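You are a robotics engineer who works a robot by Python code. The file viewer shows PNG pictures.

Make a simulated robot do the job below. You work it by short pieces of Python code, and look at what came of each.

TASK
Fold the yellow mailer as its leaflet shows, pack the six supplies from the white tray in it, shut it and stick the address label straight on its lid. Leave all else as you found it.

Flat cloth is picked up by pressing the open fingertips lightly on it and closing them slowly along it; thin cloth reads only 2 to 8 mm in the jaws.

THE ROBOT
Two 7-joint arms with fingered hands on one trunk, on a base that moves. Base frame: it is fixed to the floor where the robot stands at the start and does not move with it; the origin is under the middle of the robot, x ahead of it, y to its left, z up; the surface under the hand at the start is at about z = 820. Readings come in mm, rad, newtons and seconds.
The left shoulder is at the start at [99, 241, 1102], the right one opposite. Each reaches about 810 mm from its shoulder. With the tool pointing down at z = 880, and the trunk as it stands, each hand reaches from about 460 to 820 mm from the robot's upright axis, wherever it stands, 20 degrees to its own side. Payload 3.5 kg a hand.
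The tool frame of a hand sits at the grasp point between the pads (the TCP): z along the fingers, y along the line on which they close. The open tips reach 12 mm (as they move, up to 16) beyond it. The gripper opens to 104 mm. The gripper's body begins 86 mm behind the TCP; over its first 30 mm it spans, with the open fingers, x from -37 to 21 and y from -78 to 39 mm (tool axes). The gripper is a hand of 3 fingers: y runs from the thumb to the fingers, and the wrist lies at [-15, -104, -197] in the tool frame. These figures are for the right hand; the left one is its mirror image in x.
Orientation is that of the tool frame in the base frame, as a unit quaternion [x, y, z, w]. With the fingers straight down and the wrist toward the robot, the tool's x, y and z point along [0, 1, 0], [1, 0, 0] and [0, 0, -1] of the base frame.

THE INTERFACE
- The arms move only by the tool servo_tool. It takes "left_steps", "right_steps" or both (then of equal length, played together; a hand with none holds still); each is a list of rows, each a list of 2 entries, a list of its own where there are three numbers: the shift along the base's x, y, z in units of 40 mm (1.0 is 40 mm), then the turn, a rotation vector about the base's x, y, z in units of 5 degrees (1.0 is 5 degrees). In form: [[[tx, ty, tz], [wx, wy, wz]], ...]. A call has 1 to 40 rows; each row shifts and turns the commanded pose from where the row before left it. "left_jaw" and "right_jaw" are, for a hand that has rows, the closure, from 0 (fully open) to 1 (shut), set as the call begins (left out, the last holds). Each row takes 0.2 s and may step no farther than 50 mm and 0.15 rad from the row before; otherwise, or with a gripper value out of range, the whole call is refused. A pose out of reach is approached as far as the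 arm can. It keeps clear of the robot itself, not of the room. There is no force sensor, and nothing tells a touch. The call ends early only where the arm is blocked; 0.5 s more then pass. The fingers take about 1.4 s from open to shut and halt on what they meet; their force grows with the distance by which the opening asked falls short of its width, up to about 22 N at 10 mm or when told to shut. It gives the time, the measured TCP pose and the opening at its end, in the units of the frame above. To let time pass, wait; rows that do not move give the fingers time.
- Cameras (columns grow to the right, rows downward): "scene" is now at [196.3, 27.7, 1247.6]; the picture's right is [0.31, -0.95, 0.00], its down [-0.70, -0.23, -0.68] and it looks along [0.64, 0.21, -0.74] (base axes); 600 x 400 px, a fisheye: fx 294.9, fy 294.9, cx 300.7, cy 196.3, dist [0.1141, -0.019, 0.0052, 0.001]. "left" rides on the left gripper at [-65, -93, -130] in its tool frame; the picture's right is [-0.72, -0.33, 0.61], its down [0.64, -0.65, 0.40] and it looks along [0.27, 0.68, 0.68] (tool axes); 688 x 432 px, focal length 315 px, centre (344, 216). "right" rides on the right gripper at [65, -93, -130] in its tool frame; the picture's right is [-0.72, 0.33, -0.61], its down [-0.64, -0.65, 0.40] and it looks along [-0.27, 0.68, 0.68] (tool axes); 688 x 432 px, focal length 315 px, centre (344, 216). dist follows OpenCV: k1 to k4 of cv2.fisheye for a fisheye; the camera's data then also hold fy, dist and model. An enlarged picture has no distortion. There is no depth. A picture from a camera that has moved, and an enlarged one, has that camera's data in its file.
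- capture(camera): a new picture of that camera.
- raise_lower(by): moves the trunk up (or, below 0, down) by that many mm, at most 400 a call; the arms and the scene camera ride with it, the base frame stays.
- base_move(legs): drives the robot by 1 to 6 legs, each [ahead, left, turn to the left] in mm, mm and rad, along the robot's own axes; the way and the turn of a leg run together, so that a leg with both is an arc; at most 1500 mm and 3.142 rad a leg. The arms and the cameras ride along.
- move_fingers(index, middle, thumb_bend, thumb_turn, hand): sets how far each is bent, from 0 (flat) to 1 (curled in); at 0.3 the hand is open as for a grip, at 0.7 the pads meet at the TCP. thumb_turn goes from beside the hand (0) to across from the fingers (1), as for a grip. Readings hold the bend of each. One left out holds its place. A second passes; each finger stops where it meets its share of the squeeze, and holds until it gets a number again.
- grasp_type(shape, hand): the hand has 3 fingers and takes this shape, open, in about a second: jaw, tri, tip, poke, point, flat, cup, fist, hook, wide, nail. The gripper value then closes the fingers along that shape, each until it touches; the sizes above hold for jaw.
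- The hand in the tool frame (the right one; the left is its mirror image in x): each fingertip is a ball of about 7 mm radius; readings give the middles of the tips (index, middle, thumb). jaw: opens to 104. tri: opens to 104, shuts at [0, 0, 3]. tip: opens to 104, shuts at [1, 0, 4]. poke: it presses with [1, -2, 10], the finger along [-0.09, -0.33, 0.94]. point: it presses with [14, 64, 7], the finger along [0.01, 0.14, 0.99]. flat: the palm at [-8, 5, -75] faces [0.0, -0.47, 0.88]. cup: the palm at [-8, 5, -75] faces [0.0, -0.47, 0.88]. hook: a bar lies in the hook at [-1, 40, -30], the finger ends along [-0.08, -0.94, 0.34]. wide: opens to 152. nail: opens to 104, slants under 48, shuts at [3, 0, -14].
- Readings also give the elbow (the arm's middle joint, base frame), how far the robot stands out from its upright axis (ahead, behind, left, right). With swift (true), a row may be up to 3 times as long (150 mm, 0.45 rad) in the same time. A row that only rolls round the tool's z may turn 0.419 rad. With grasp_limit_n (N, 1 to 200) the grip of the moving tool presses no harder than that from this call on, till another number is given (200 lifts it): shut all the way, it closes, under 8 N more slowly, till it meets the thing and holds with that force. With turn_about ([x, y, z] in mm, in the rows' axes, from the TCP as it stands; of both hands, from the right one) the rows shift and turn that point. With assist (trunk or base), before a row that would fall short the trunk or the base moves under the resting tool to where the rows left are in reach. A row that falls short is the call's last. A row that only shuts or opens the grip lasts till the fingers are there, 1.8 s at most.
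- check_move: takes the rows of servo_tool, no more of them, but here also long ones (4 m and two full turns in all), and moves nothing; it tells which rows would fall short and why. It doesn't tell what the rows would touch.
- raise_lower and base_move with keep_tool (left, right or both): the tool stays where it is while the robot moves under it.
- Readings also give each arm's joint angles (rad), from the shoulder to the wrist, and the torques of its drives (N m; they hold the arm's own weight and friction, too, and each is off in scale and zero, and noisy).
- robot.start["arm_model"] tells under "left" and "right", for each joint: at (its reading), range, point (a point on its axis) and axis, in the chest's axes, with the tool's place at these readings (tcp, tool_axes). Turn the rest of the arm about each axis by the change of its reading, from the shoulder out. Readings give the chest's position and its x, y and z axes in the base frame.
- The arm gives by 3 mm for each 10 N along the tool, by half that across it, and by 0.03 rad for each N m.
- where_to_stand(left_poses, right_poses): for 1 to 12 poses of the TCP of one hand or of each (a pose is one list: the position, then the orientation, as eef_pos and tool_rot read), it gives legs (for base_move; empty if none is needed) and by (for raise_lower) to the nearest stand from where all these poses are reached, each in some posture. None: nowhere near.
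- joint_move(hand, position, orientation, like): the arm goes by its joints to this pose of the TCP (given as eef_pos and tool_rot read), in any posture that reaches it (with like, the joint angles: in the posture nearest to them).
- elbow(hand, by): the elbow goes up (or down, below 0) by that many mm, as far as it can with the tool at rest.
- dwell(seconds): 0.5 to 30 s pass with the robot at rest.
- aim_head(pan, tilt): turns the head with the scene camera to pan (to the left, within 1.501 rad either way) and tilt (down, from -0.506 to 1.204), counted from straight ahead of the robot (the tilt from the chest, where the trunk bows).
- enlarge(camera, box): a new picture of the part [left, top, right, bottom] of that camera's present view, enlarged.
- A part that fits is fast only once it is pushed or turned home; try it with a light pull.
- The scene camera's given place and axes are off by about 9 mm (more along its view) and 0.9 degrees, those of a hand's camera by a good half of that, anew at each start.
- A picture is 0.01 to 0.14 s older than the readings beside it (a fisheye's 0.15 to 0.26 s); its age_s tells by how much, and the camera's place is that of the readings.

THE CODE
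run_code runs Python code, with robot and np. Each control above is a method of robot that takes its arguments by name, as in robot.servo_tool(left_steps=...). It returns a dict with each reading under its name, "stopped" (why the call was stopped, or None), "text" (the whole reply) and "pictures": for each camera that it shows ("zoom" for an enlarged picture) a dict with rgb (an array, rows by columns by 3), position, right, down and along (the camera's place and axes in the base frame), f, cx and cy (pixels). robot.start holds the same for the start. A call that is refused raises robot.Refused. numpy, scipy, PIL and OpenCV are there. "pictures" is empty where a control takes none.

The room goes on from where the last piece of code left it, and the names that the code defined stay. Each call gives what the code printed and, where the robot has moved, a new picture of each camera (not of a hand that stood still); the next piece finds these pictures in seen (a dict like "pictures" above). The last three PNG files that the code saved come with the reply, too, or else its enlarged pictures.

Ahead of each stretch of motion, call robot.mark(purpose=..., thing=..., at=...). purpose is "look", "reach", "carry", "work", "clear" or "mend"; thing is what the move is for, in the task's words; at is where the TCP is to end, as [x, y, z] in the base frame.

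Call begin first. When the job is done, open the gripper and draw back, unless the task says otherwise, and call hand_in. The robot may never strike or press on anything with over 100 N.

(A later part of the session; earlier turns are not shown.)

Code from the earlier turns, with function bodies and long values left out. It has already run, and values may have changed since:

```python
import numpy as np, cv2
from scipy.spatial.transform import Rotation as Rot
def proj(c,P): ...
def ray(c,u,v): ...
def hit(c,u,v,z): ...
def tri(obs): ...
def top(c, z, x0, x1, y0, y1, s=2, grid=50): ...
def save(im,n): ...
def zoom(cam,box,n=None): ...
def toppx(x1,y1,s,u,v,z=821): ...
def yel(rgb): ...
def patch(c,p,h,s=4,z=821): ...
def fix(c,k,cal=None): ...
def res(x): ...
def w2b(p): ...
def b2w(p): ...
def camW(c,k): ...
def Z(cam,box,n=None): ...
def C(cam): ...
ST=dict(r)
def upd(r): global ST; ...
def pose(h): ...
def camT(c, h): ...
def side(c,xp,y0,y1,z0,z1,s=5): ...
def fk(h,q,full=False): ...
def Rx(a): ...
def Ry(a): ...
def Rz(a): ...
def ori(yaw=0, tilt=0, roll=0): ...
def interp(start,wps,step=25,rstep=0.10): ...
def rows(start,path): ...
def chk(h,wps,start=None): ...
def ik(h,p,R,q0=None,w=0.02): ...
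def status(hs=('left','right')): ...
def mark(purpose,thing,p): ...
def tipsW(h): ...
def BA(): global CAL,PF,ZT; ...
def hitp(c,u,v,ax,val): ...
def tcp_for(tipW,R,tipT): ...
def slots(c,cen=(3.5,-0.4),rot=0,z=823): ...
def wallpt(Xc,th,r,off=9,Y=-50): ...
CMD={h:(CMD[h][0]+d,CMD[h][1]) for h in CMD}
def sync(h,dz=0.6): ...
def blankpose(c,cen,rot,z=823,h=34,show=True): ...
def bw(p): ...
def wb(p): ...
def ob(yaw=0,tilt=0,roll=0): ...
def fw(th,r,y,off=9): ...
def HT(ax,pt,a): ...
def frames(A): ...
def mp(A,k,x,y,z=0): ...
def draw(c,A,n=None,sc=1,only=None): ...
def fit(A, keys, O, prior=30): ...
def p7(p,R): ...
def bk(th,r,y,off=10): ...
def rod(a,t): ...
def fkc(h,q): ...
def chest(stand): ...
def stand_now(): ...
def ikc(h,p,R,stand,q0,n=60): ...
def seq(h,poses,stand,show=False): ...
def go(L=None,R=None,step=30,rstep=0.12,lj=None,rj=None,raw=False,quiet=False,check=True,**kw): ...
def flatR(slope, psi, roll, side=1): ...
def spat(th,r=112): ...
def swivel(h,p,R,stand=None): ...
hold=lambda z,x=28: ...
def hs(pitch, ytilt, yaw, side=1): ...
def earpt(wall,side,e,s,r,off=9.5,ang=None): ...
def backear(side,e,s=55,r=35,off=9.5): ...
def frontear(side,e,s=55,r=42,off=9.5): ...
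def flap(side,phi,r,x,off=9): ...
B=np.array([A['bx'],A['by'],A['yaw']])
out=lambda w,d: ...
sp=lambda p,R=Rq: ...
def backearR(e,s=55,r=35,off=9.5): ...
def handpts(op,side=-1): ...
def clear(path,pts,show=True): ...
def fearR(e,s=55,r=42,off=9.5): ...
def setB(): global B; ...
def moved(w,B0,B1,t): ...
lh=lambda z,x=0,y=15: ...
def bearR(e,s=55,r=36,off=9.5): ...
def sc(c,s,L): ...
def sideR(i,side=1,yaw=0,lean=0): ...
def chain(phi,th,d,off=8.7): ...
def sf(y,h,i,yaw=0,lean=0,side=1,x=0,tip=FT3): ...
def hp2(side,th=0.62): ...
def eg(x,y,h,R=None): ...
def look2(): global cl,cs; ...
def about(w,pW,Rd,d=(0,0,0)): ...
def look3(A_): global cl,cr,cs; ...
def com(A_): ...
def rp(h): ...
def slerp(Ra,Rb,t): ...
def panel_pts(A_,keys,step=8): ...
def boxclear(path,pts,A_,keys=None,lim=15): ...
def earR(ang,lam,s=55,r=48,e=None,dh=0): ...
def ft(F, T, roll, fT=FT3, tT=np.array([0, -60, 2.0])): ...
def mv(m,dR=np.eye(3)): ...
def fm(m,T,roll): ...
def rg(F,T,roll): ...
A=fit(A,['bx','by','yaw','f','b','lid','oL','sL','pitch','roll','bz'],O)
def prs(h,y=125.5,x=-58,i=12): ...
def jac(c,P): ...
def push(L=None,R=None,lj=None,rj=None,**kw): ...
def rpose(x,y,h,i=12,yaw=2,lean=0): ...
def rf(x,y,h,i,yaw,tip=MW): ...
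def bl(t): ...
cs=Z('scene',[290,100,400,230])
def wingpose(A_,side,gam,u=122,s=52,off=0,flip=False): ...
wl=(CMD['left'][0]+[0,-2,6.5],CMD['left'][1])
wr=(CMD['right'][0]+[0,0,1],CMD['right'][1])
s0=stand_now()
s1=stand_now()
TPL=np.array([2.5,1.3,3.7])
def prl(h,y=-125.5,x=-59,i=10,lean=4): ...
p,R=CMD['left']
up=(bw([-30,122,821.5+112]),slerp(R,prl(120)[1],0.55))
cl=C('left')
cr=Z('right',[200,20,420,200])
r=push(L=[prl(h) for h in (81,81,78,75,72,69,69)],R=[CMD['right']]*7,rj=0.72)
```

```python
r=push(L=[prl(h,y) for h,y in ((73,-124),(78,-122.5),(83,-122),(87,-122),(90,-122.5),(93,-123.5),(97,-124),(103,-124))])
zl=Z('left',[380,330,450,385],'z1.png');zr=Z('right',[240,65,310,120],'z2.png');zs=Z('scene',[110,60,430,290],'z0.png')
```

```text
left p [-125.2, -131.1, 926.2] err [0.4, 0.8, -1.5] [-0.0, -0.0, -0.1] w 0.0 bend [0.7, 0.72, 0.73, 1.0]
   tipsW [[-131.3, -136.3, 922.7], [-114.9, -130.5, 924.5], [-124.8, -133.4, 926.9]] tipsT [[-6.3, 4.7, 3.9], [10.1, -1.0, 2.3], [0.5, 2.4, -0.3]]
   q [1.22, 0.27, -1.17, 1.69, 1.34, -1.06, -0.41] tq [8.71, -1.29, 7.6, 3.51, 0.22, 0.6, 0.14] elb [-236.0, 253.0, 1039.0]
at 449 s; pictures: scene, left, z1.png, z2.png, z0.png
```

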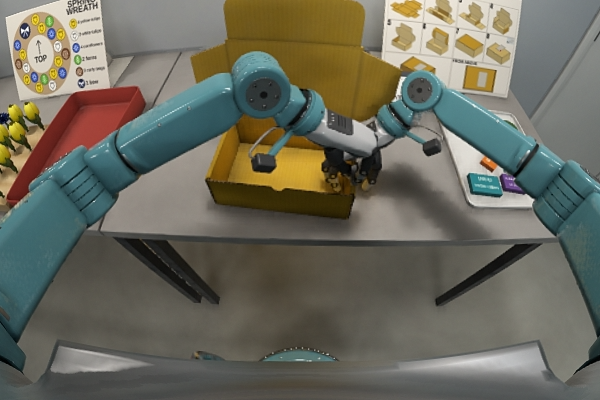

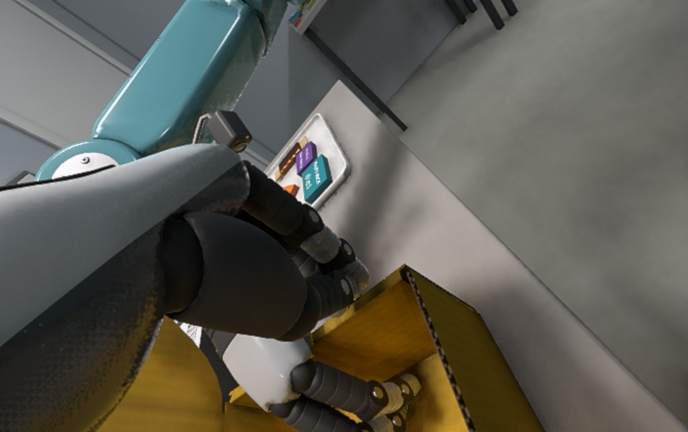

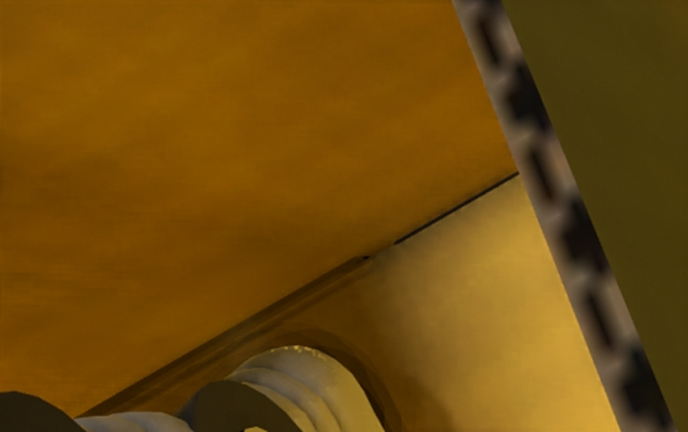

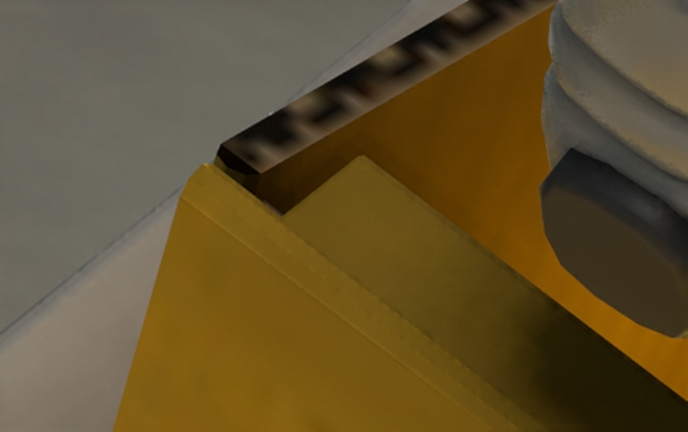

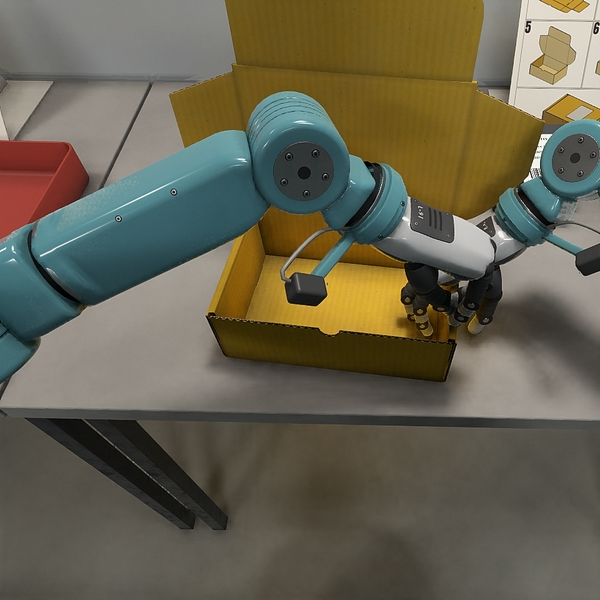

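```python
A.update(sR=79,iR=101,f=88,b=87,lid=-5,wL=2,wR=-1)
def tuckpose(A_,gam,r=40,y=-92,lead=0,off=0):
    T=frames(A_)['tuck'];Rm=T[:3,:3]@Ry(-lead);g=np.radians(gam)
    d=Rm@np.array([np.cos(g),-np.sin(g),0]);yy=-Rm[:,2];z=-d
    return ((T@[331+r,y,0,1])[:3]+d*off,np.stack([np.cross(yy,z),yy,z],1))
st=stand_now()
for g0,g1 in [(45,45),(60,60),(70,60),(80,70)]:
    P=[tuckpose(A,g0,off=50)]+[tuckpose(dict(A,tuck=105*t),g0+(g1-g0)*t,lead=10*min(1,4*t)) for t in np.linspace(0,1,7)]
    pre=interp(CMD['right'],[(CMD['right'][0]+[-10,-30,110],CMD['right'][1]),P[0]],60,0.3)
    print((g0,g1),np.round(seq('right',pre+P,st),2),chk('right',pre+P)['text'][:100].replace('\n',' '))
    clear(P,handpts(3,-1));boxclear(P[-3:],handpts(3,-1),dict(A,tuck=105),['wR','lid','oR','f'],lim=40)
print(P[1][1].round(2),P[-1][1].round(2))
```

```text
(45, 45) [0.7  0.65 0.68 0.72 0.77 0.83 0.87 0.86 0.87 0.94 0.66 0.5  0.48 0.58 0.56 0.54] every row is in reach right fingertips at the last pose, as now bent (base frame): [[538.0, 234.0, 1
{}
3 {'wR': (31, 'mid', 2), 'lid': (23, 'mid', 0), 'oR': (5, 'cam', 2), 'f': (38, 'cam', 2)}
(60, 60) [0.7  0.65 0.66 0.68 0.72 0.78 0.86 0.94 0.96 0.96 0.94 0.7  0.63 0.65 0.77 0.9  0.81] every row is in reach right fingertips at the last pose, as now bent (base frame): [[536.0, 234.0, 1
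{}
3 {'wR': (29, 'thenar', 2), 'lid': (22, 'mid', 0), 'oR': (29, 'cam', 2)}
(70, 60) [0.7  0.65 0.64 0.65 0.69 0.76 0.86 0.97 0.92 0.92 0.9  0.75 0.7  0.72 0.82 1.   0.93] every row is in reach right fingertips at the last pose, as now bent (base frame): [[535.0, 234.0, 1
{}
3 {'wR': (29, 'thenar', 2), 'lid': (22, 'mid', 0), 'oR': (29, 'cam', 2)}
(80, 70) [0.7  0.65 0.63 0.63 0.66 0.73 0.84 0.96 0.9  0.9  0.88 0.81 0.81 0.56 0.43 0.37 0.35] every row is in reach right fingertips at the last pose, as now bent (base frame): [[535.0, 234.0, 1
{}
3 {'wR': (16, 'flange', 2), 'lid': (22, 'mid', 0)}
[[ 0.14  0.99  0.02]
 [ 0.17 -0.04  0.98]
 [ 0.98 -0.14 -0.17]] [[-0.88 -0.29  0.37]
 [ 0.38  0.01  0.93]
 [-0.27  0.96  0.1 ]]
at 449 s; pictures: scene
```

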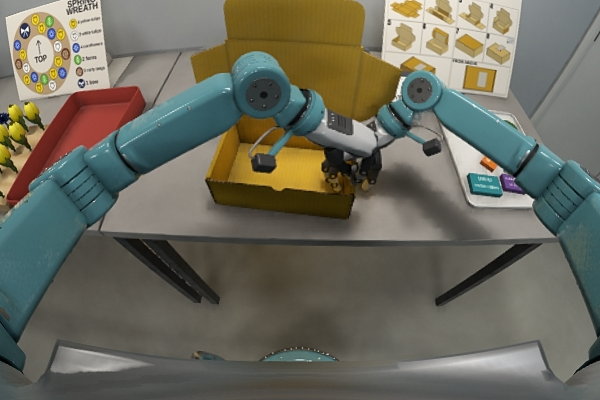

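```python
pre=tuckpose(A,60,off=62);p,R=CMD['right']
Wr=[(p+[4,0,22],R,12),(p+[10,-2,60],R,22),(p+[10,-10,112],R,28),(bw([5,-175,821.5+215]),slerp(R,pre[1],0.45)),(bw([55,-172,821.5+308]),slerp(R,pre[1],0.85)),pre]
Pr=[CMD['right']]*2+interp(CMD['right'],Wr,34,0.14)
def hold(side,h,c=10,x=-22): return (bw([x,side*c,821.5+h]),sideR(0,side))
Pl=interp(CMD['left'],[prl(118,-85),(hold(1,118,-25,x=-40)[0],slerp(prl(0)[1],hold(1,0)[1],0.6)),hold(1,80)],28,0.1)
boxclear(Pr[7:],handpts(44,-1),A,['wR','lid','tuck','b'],lim=25);boxclear(Pl[3:],handpts(104,1),A,['oR','f','oL','lid'],lim=25)
mark('reach','tuck flap of the mailer',pre[0])
go(L=Pl,R=Pr,raw=True,lj=0.0)
look3(A)
```

```text
16 {'tuck': (24, 'idx', 14)}
4 {}
left p [-80.1, -1.1, 901.1] err [0.2, 0.4, -0.4] [0.1, 0.2, -0.1] w 101.5 bend [0.31, 0.3, 0.32, 0.97]
   tipsW [[-88.8, -58.5, 897.6], [-71.3, -60.7, 896.5], [-77.8, 59.8, 899.2]] tipsT [[-6.2, 57.7, 3.5], [11.3, 59.2, 4.5], [-0.4, -60.9, 2.0]]
   q [1.26, 0.46, -1.13, 1.54, 1.56, -1.26, -0.71] tq [8.91, -0.3, 7.4, 2.75, 0.34, 0.43, 0.07] elb [-242.0, 305.0, 1057.0]
right p [56.5, -161.9, 1137.6] err [0.4, 1.1, 0.5] [-0.0, -0.2, 0.1] w 42.2 bend [0.53, 0.53, 0.53, 1.0]
   tipsW [[85.9, -156.7, 1137.3], [83.1, -164.9, 1121.5], [27.6, -158.1, 1140.3]] tipsT [[6.4, 28.9, 3.7], [-11.7, 28.6, 4.5], [0.2, -29.2, 2.9]]
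   q [1.54, 0.8, -1.08, 1.53, 1.62, -0.87, 1.14] tq [13.4, 1.57, 6.69, 1.18, 0.15, 0.83, 0.03] elb [-265.0, -483.0, 1144.0]
at 455 s; pictures: scene, right, left, d0.png, d1.png, d2.png
```

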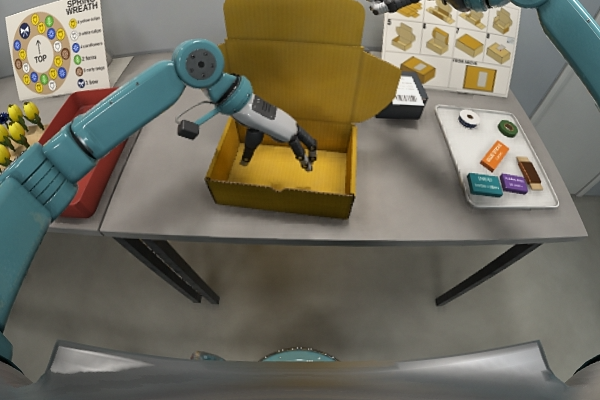

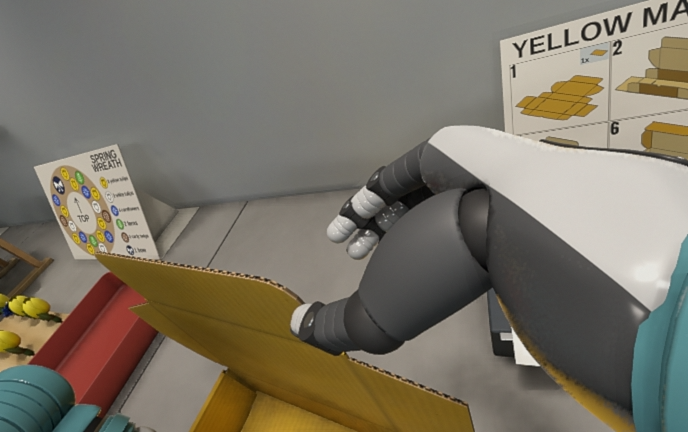

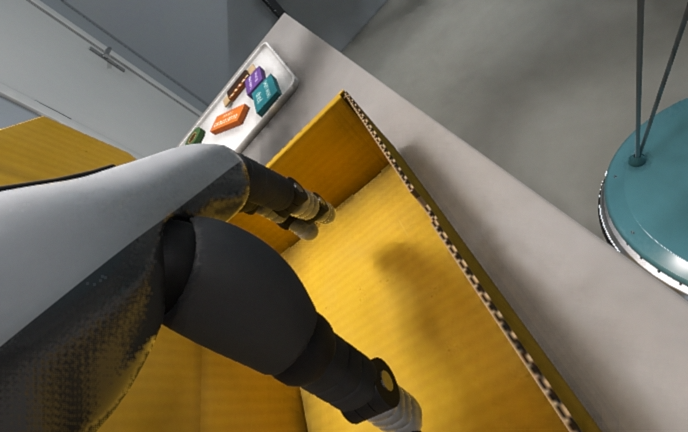

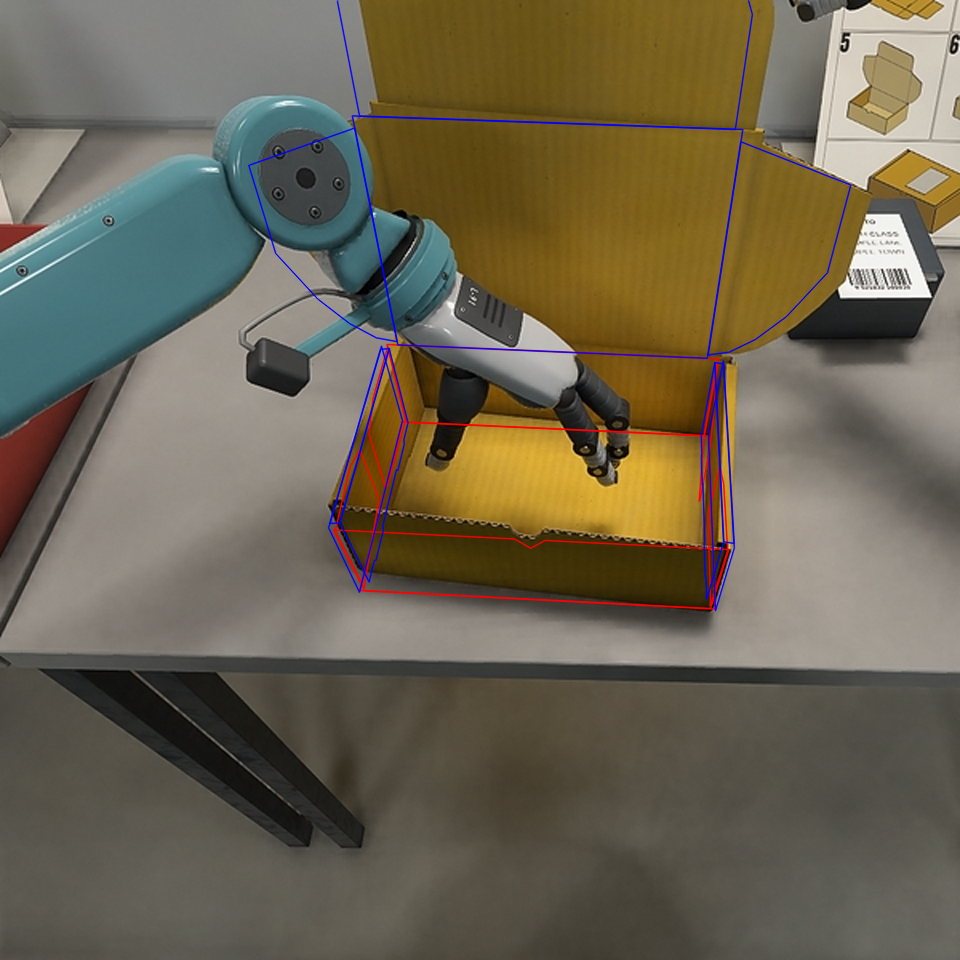

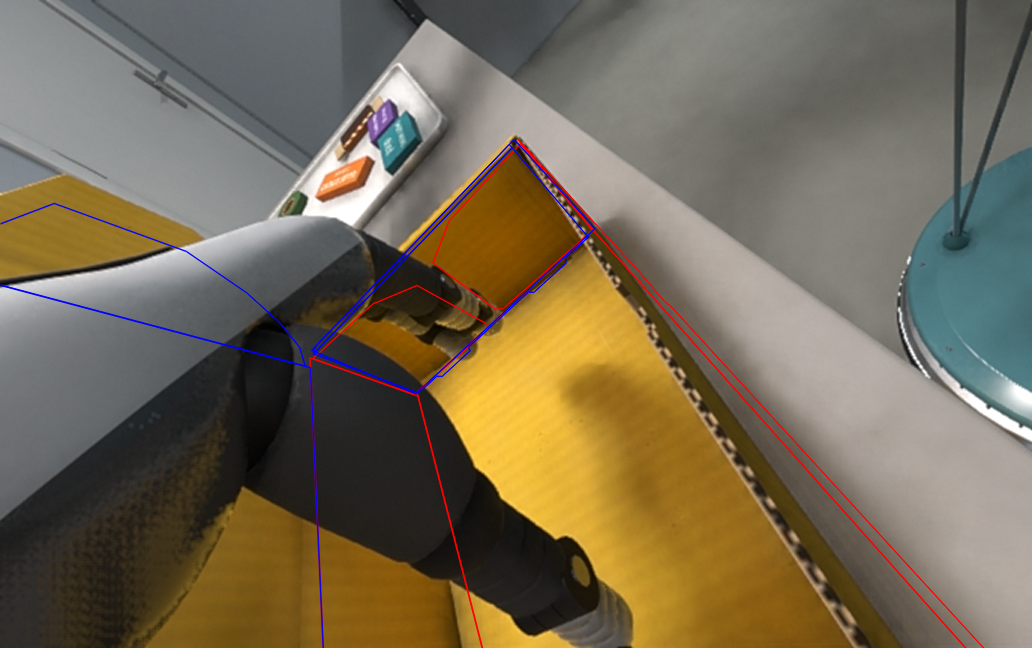

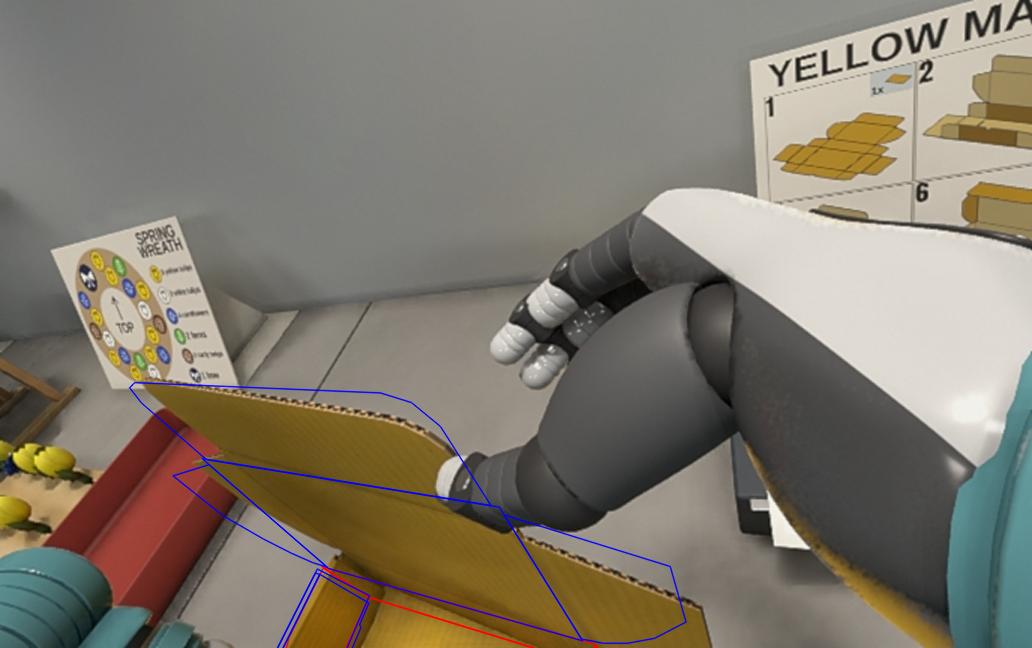

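```python
O=sc(cs,1.6,[(356,569,'base',-84,131.5),(711,608,'base',-84,-131.5),(329,503,'oL',-85.5,215),(731,546,'oR',-85.5,-215),(736,363,'oR',85.5,-215),(371,103,'lid',331,119.5),(764,129,'lid',331,-119.5),(869,193,'wR',300,-193),(531,539,'f',-157,0)])
O+=sc(cl,1.5,[(515,136,'oR',-85.5,-215),(66,175,'wR',300,-193)])
O+=sc(cr,1.5,[(193,461,'lid',331,119.5),(703,608,'wR',300,-193),(340,556,'b',167,128),(145,381,'tuck',407,103)])
A=fit(A,['bx','by','yaw','f','b','lid','tuck','wR','roll'],O);setB()
look3(A)
```

```text
{'bx': np.float64(-49.7), 'by': np.float64(-17.7), 'yaw': np.float64(-6.7), 'f': np.float64(86.4), 'b': np.float64(90.8), 'lid': np.float64(-4.2), 'tuck': np.float64(-8.3), 'wR': np.float64(-7.1), 'roll': np.float64(-0.2)} res [5.2, -0.1, 1.4, 0.6, 2.9, 0.9, 0.0, 1.2, 1.0, -0.7, -0.7, 7.8, -0.7, 9.2, 1.4, 1.7, -1.3, -0.2, 0.4, 2.4, 2.2, -0.5, 11.6, -0.5, -6.5, -1.9, -0.9, -1.2, -0.2, -0.3]
at 455 s; pictures: d0.png, d1.png, d2.png
```

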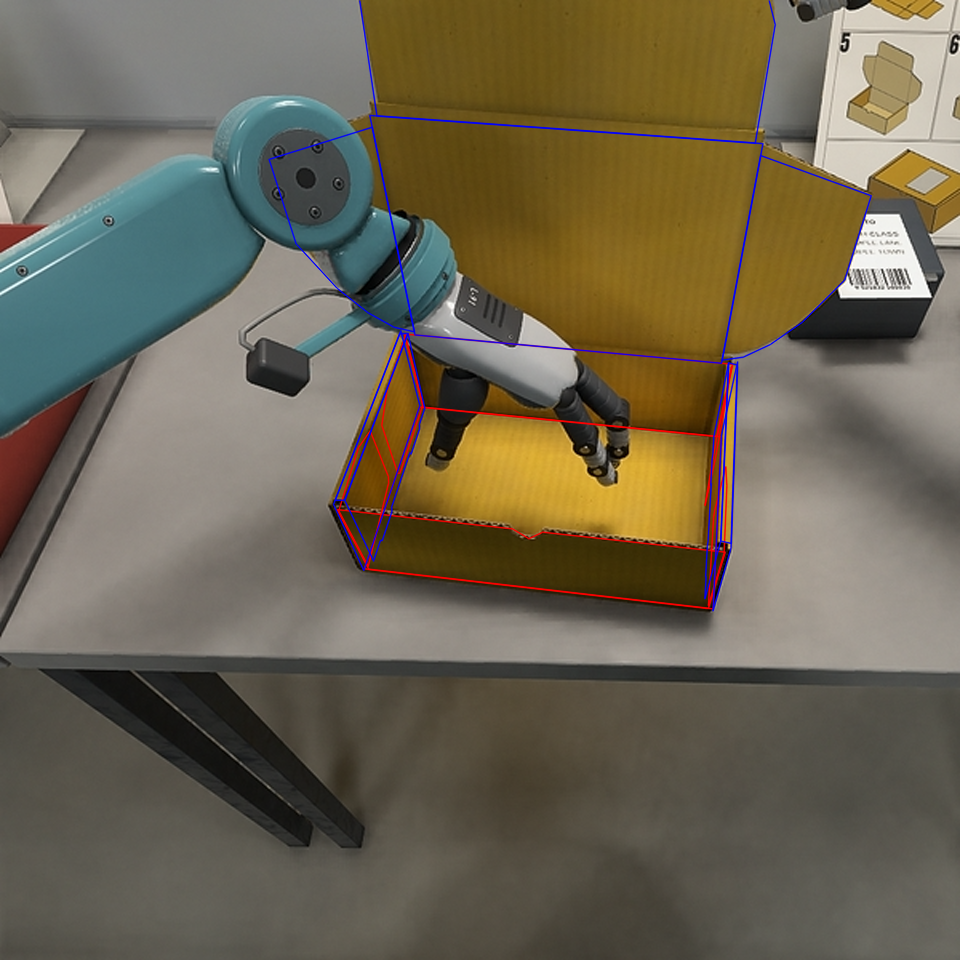

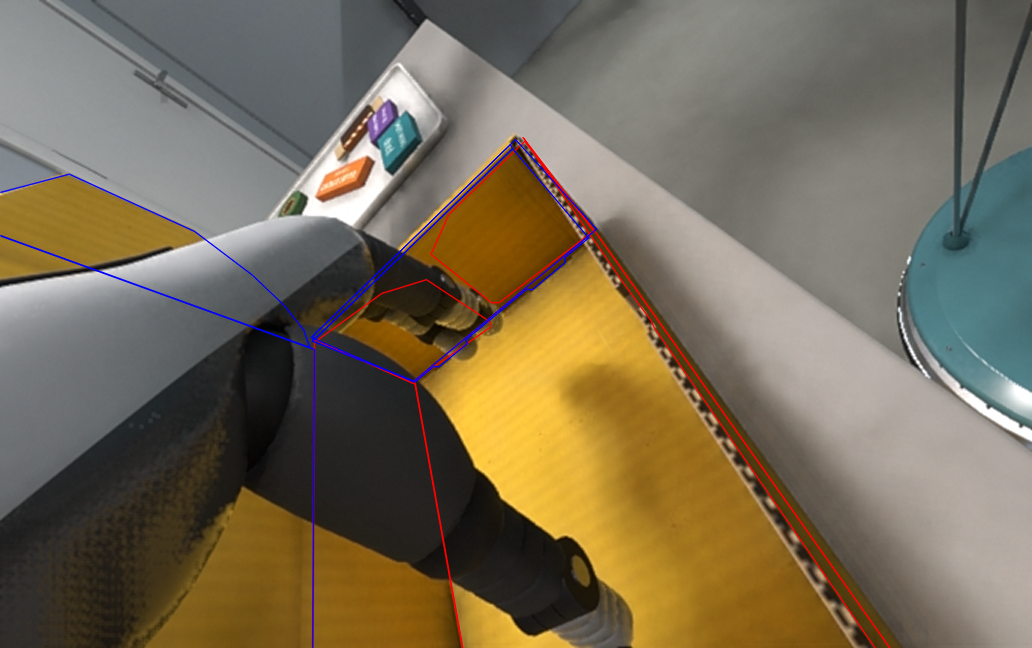

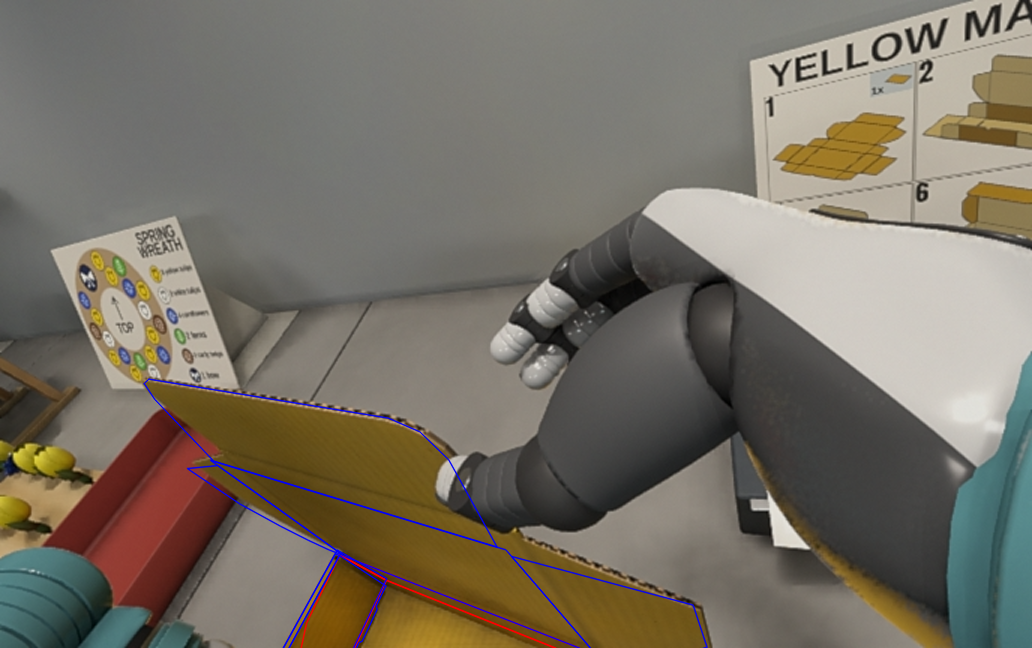

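```python
A.update(tuck=0,wR=-1,b=88,lid=-6,roll=0)
A=fit(A,['bx','by','yaw','f','b','lid'],O,prior=100);setB()
look3(A)
```

```text
{'bx': np.float64(-49.8), 'by': np.float64(-16.9), 'yaw': np.float64(-6.3), 'f': np.float64(86.6), 'b': np.float64(90.5), 'lid': np.float64(-6.5)} res [4.6, 0.3, 1.1, 0.3, 2.5, 1.4, 0.1, 1.0, 0.1, -0.8, 0.9, 4.2, -1.2, 5.6, 1.3, 2.8, -1.3, -0.2, 0.2, 3.5, 3.9, -0.2, 16.2, -6.5, -6.3, -0.7, -1.8, -1.1, -1.6, -0.5]
at 455 s; pictures: d0.png, d1.png, d2.png
```

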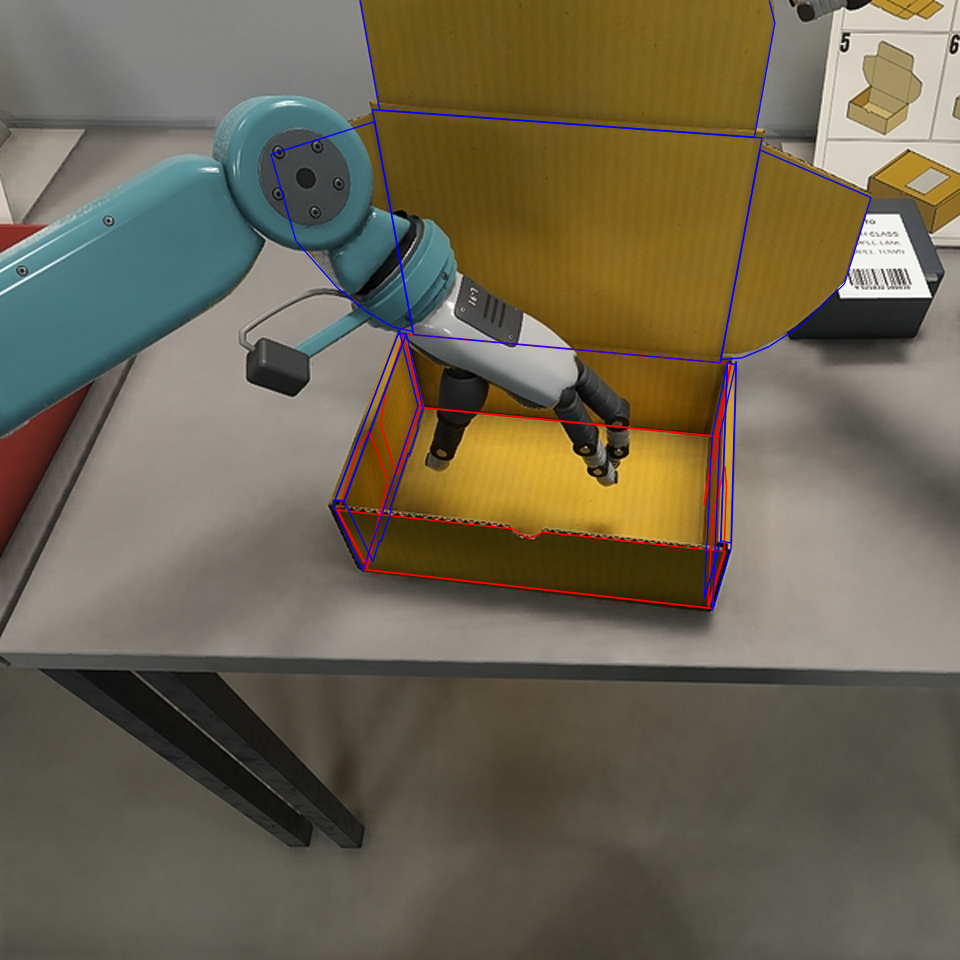

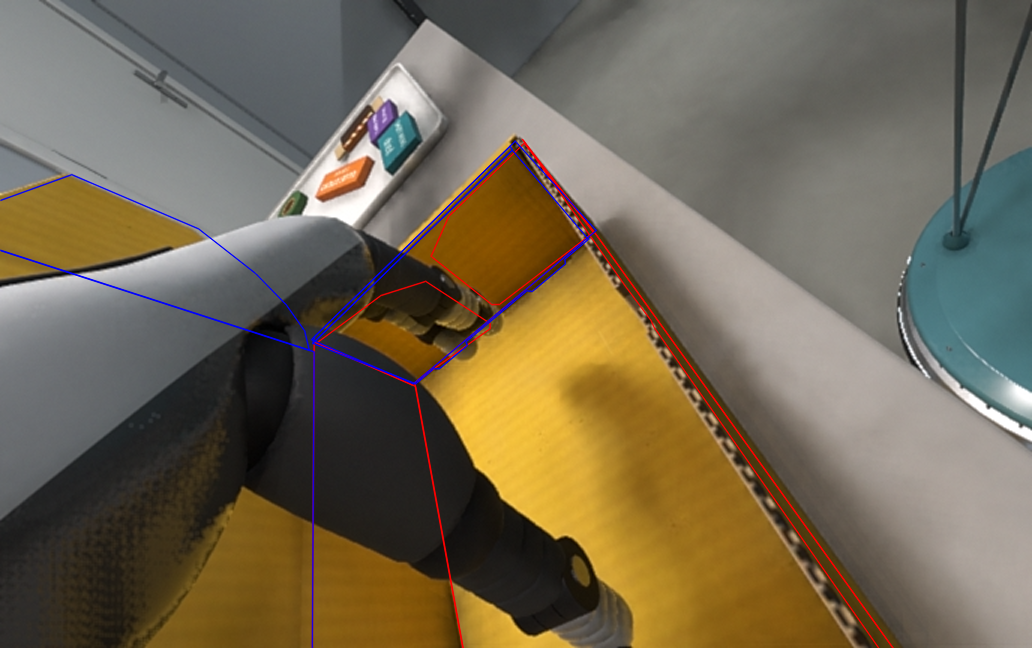

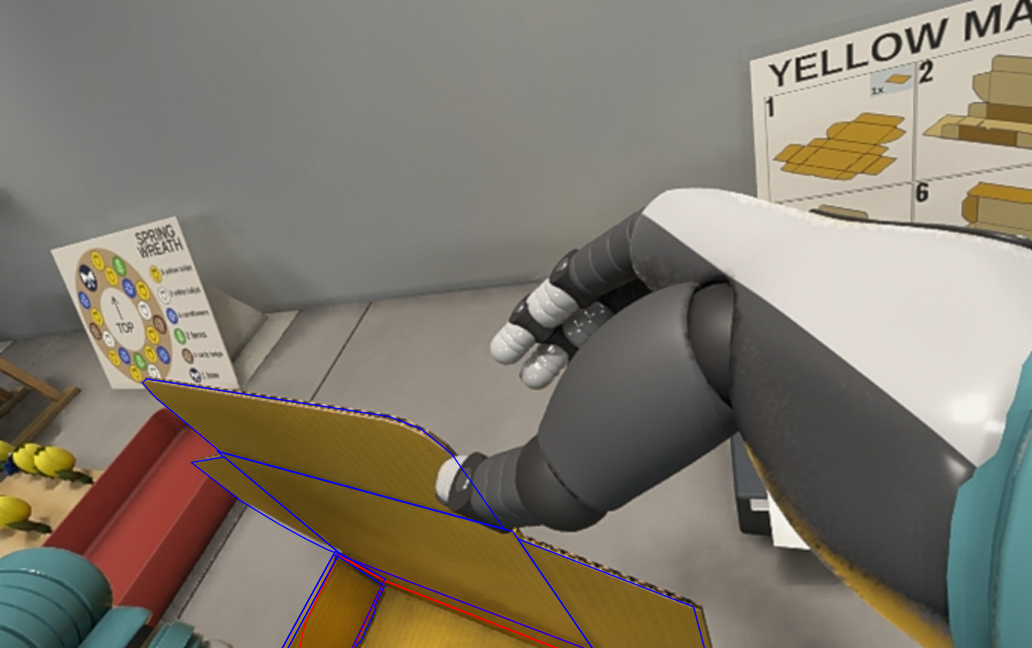

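```python
G=tuckpose(A,60,r=42,y=-90)
Pl=interp(CMD['left'],[(*hold(1,22),16),(*hold(1,5.5),6)],16)
Pr=interp(CMD['right'],[tuckpose(A,60,r=42,y=-90,off=40),G],11)
mark('reach','tuck flap of the mailer',G[0])
go(L=Pl,R=Pr,raw=True,rj=0.8,quiet=True)
go(R=[G]*4,raw=True,rj=1.0,grasp_limit_n=200);status(('left',))
look3(A)
```

```text
right p [44.8, -116.5, 1112.0] err [0.2, 1.5, 2.6] [0.1, -0.2, 0.3] w 0.3 bend [0.71, 0.71, 0.69, 1.0]
   tipsW [[48.4, -114.0, 1112.6], [48.3, -119.0, 1099.4], [36.7, -114.1, 1111.0]] tipsT [[2.2, 3.3, 2.0], [-11.6, 5.0, 4.2], [-0.8, -8.1, 2.2]]
   q [1.5, 0.77, -1.14, 1.7, 1.31, -0.76, 1.47] tq [12.5, 1.56, 5.88, 0.61, -0.12, 0.33, -0.01] elb [-261.0, -476.0, 1132.0]
left p [-70.4, -4.9, 833.3] err [0.2, -0.3, 6.3] [-1.1, -0.3, -0.1] w 94.3 bend [0.31, 0.28, 0.38, 0.97]
   tipsW [[-83.0, -61.6, 830.9], [-65.6, -67.5, 831.6], [-63.7, 52.3, 831.3]] tipsT [[-6.2, 57.7, 3.5], [11.8, 61.6, 2.9], [0.2, -57.6, 0.9]]
   q [1.17, 0.39, -1.17, 1.34, 1.57, -1.19, -0.96] tq [6.44, -0.21, 1.64, 1.73, -0.39, -0.28, 0.07] elb [-247.0, 288.0, 1031.0]
at 461 s; pictures: scene, right, left, d0.png, d1.png, d2.png
```

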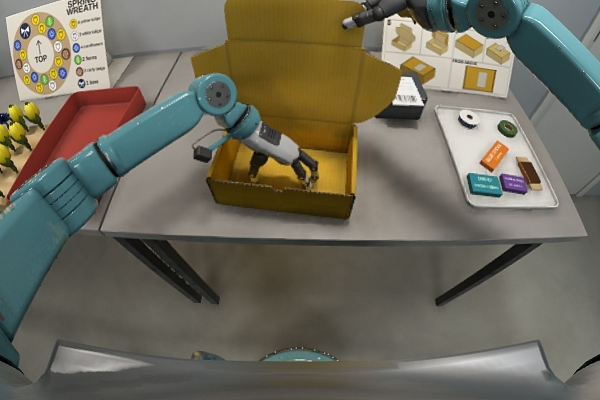

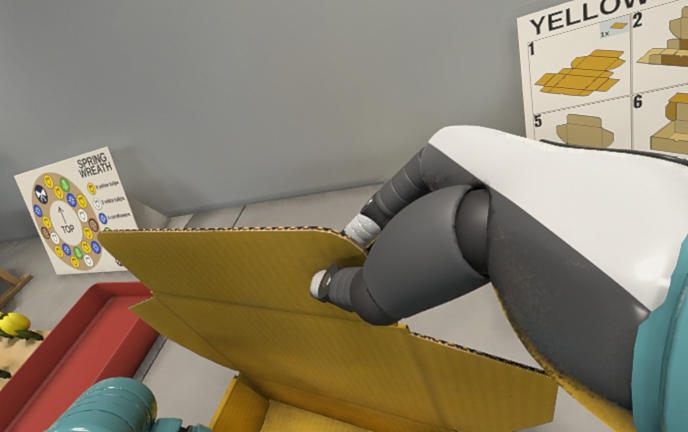

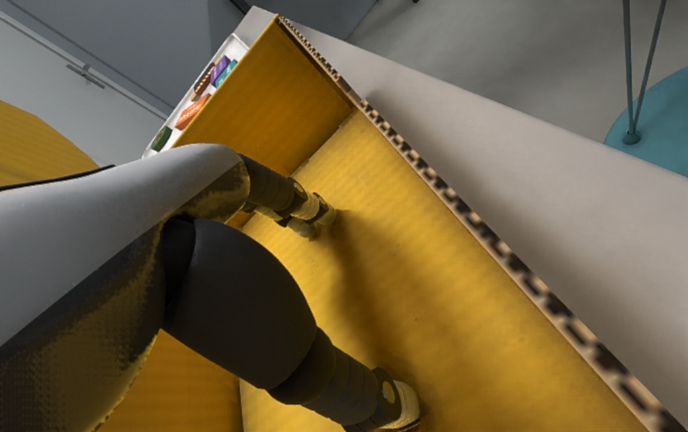

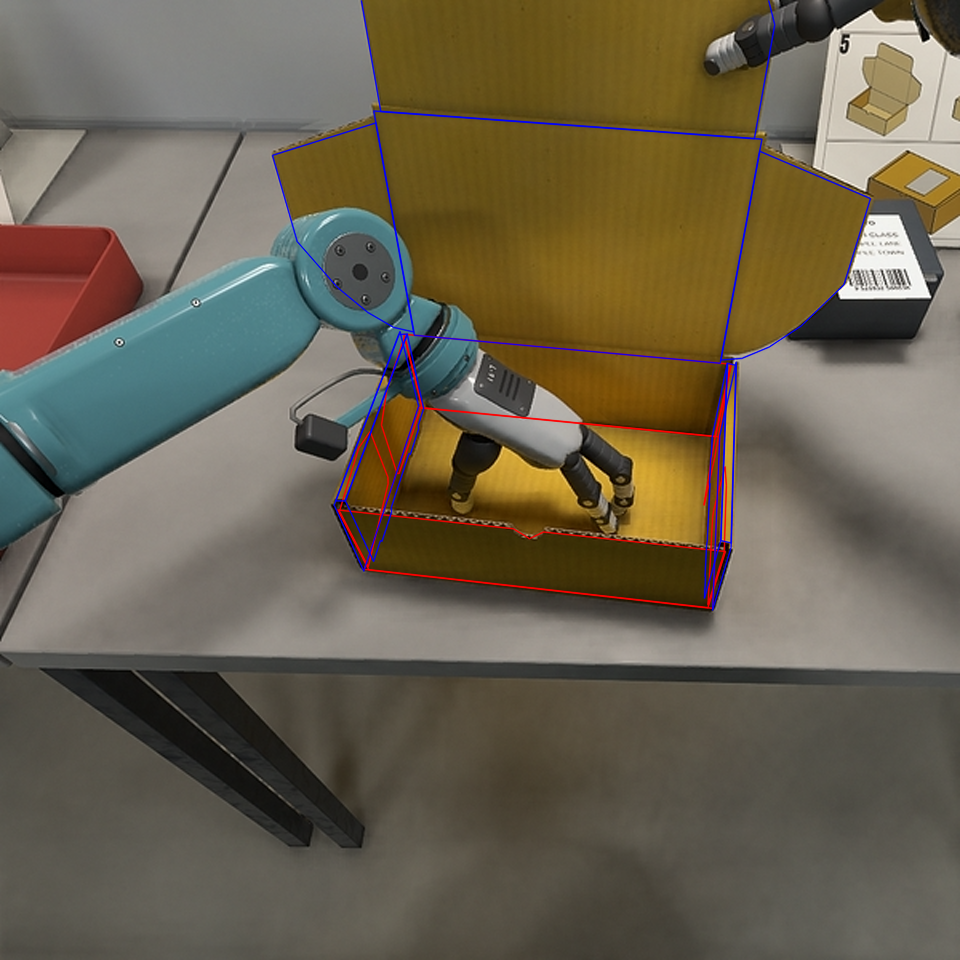

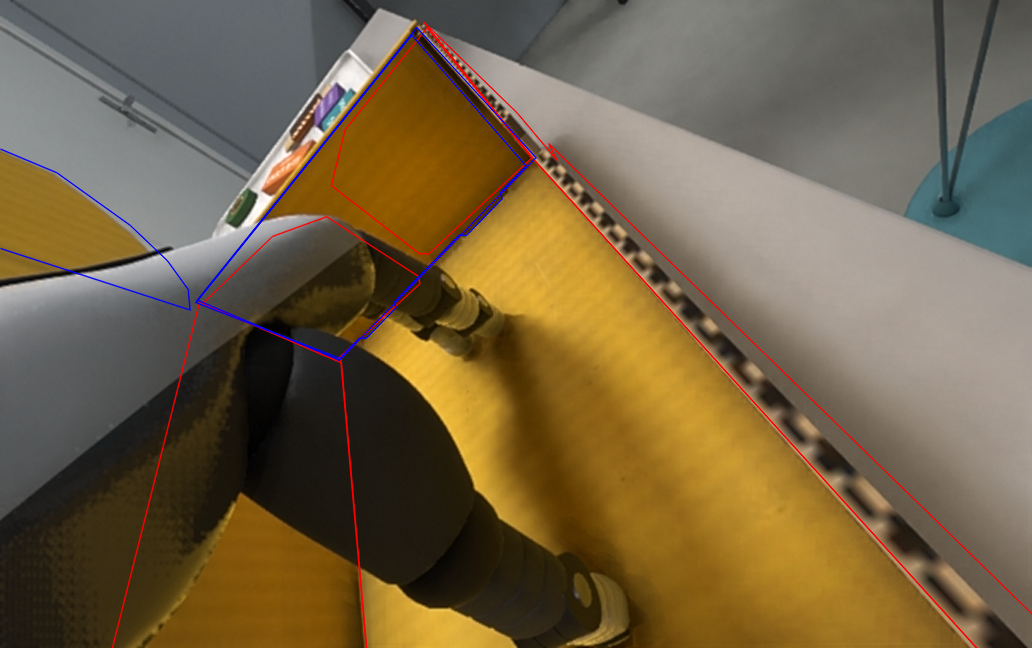

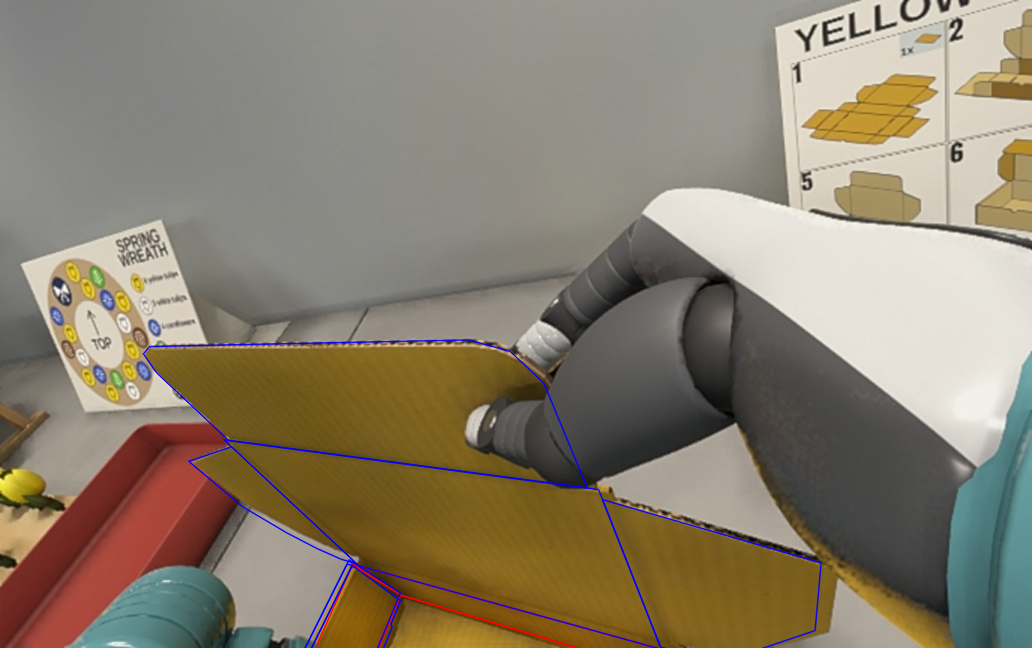

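```python
axB=Rz(B[2])@np.array([0,1.,0]);pv=bw([-20,10,831])
Lw=about(CMD['left'],pv,Rot.from_rotvec(-np.radians(11)*axB).as_matrix(),[0,0,-1])
def tk(a,lead): return tuckpose(dict(A,tuck=a),60,r=42,y=-90,lead=lead)
Pr=[tk(a,l) for a,l in ((1,6),(4,10),(9,12),(15,12),(22,12),(29,12),(36,12),(43,12),(50,12))]
mark('work','tuck flap of the mailer: bend it',tk(105,8)[0])
go(L=interp(CMD['left'],[Lw],30,0.03),R=Pr,raw=True)
look3(dict(A,tuck=50))
```

```text
left p [-70.9, -6.7, 832.7] err [-1.1, -2.0, 7.0] [-0.8, -0.2, -0.4] w 92.0 bend [0.31, 0.3, 0.38, 0.97]
   tipsW [[-83.0, -63.2, 829.7], [-66.7, -66.5, 831.9], [-63.9, 50.1, 831.3]] tipsT [[-6.0, 57.5, 2.6], [10.7, 58.9, 3.7], [0.1, -57.2, 0.7]]
   q [1.12, 0.48, -1.18, 1.54, 1.41, -1.04, -0.91] tq [4.93, 1.79, 1.35, 0.19, -0.53, -0.5, -0.02] elb [-266.0, 309.0, 1027.0]
right p [10.2, -114.2, 1103.9] err [-1.1, 0.0, 6.1] [0.2, -0.4, 0.4] w 0.8 bend [0.68, 0.72, 0.69, 1.0]
   tipsW [[13.2, -109.0, 1112.6], [19.8, -119.6, 1099.4], [4.2, -111.0, 1101.5]] tipsT [[5.2, 8.6, 3.4], [-11.6, 1.9, 1.7], [4.7, -5.5, 0.3]]
   q [0.75, 0.67, -0.67, 1.94, -0.11, -0.14, 1.53] tq [6.81, 4.1, 2.95, 1.17, -0.37, -0.45, -0.4] elb [-332.0, -460.0, 982.0]
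at 464 s; pictures: scene, right, left, d0.png, d1.png, d2.png
```

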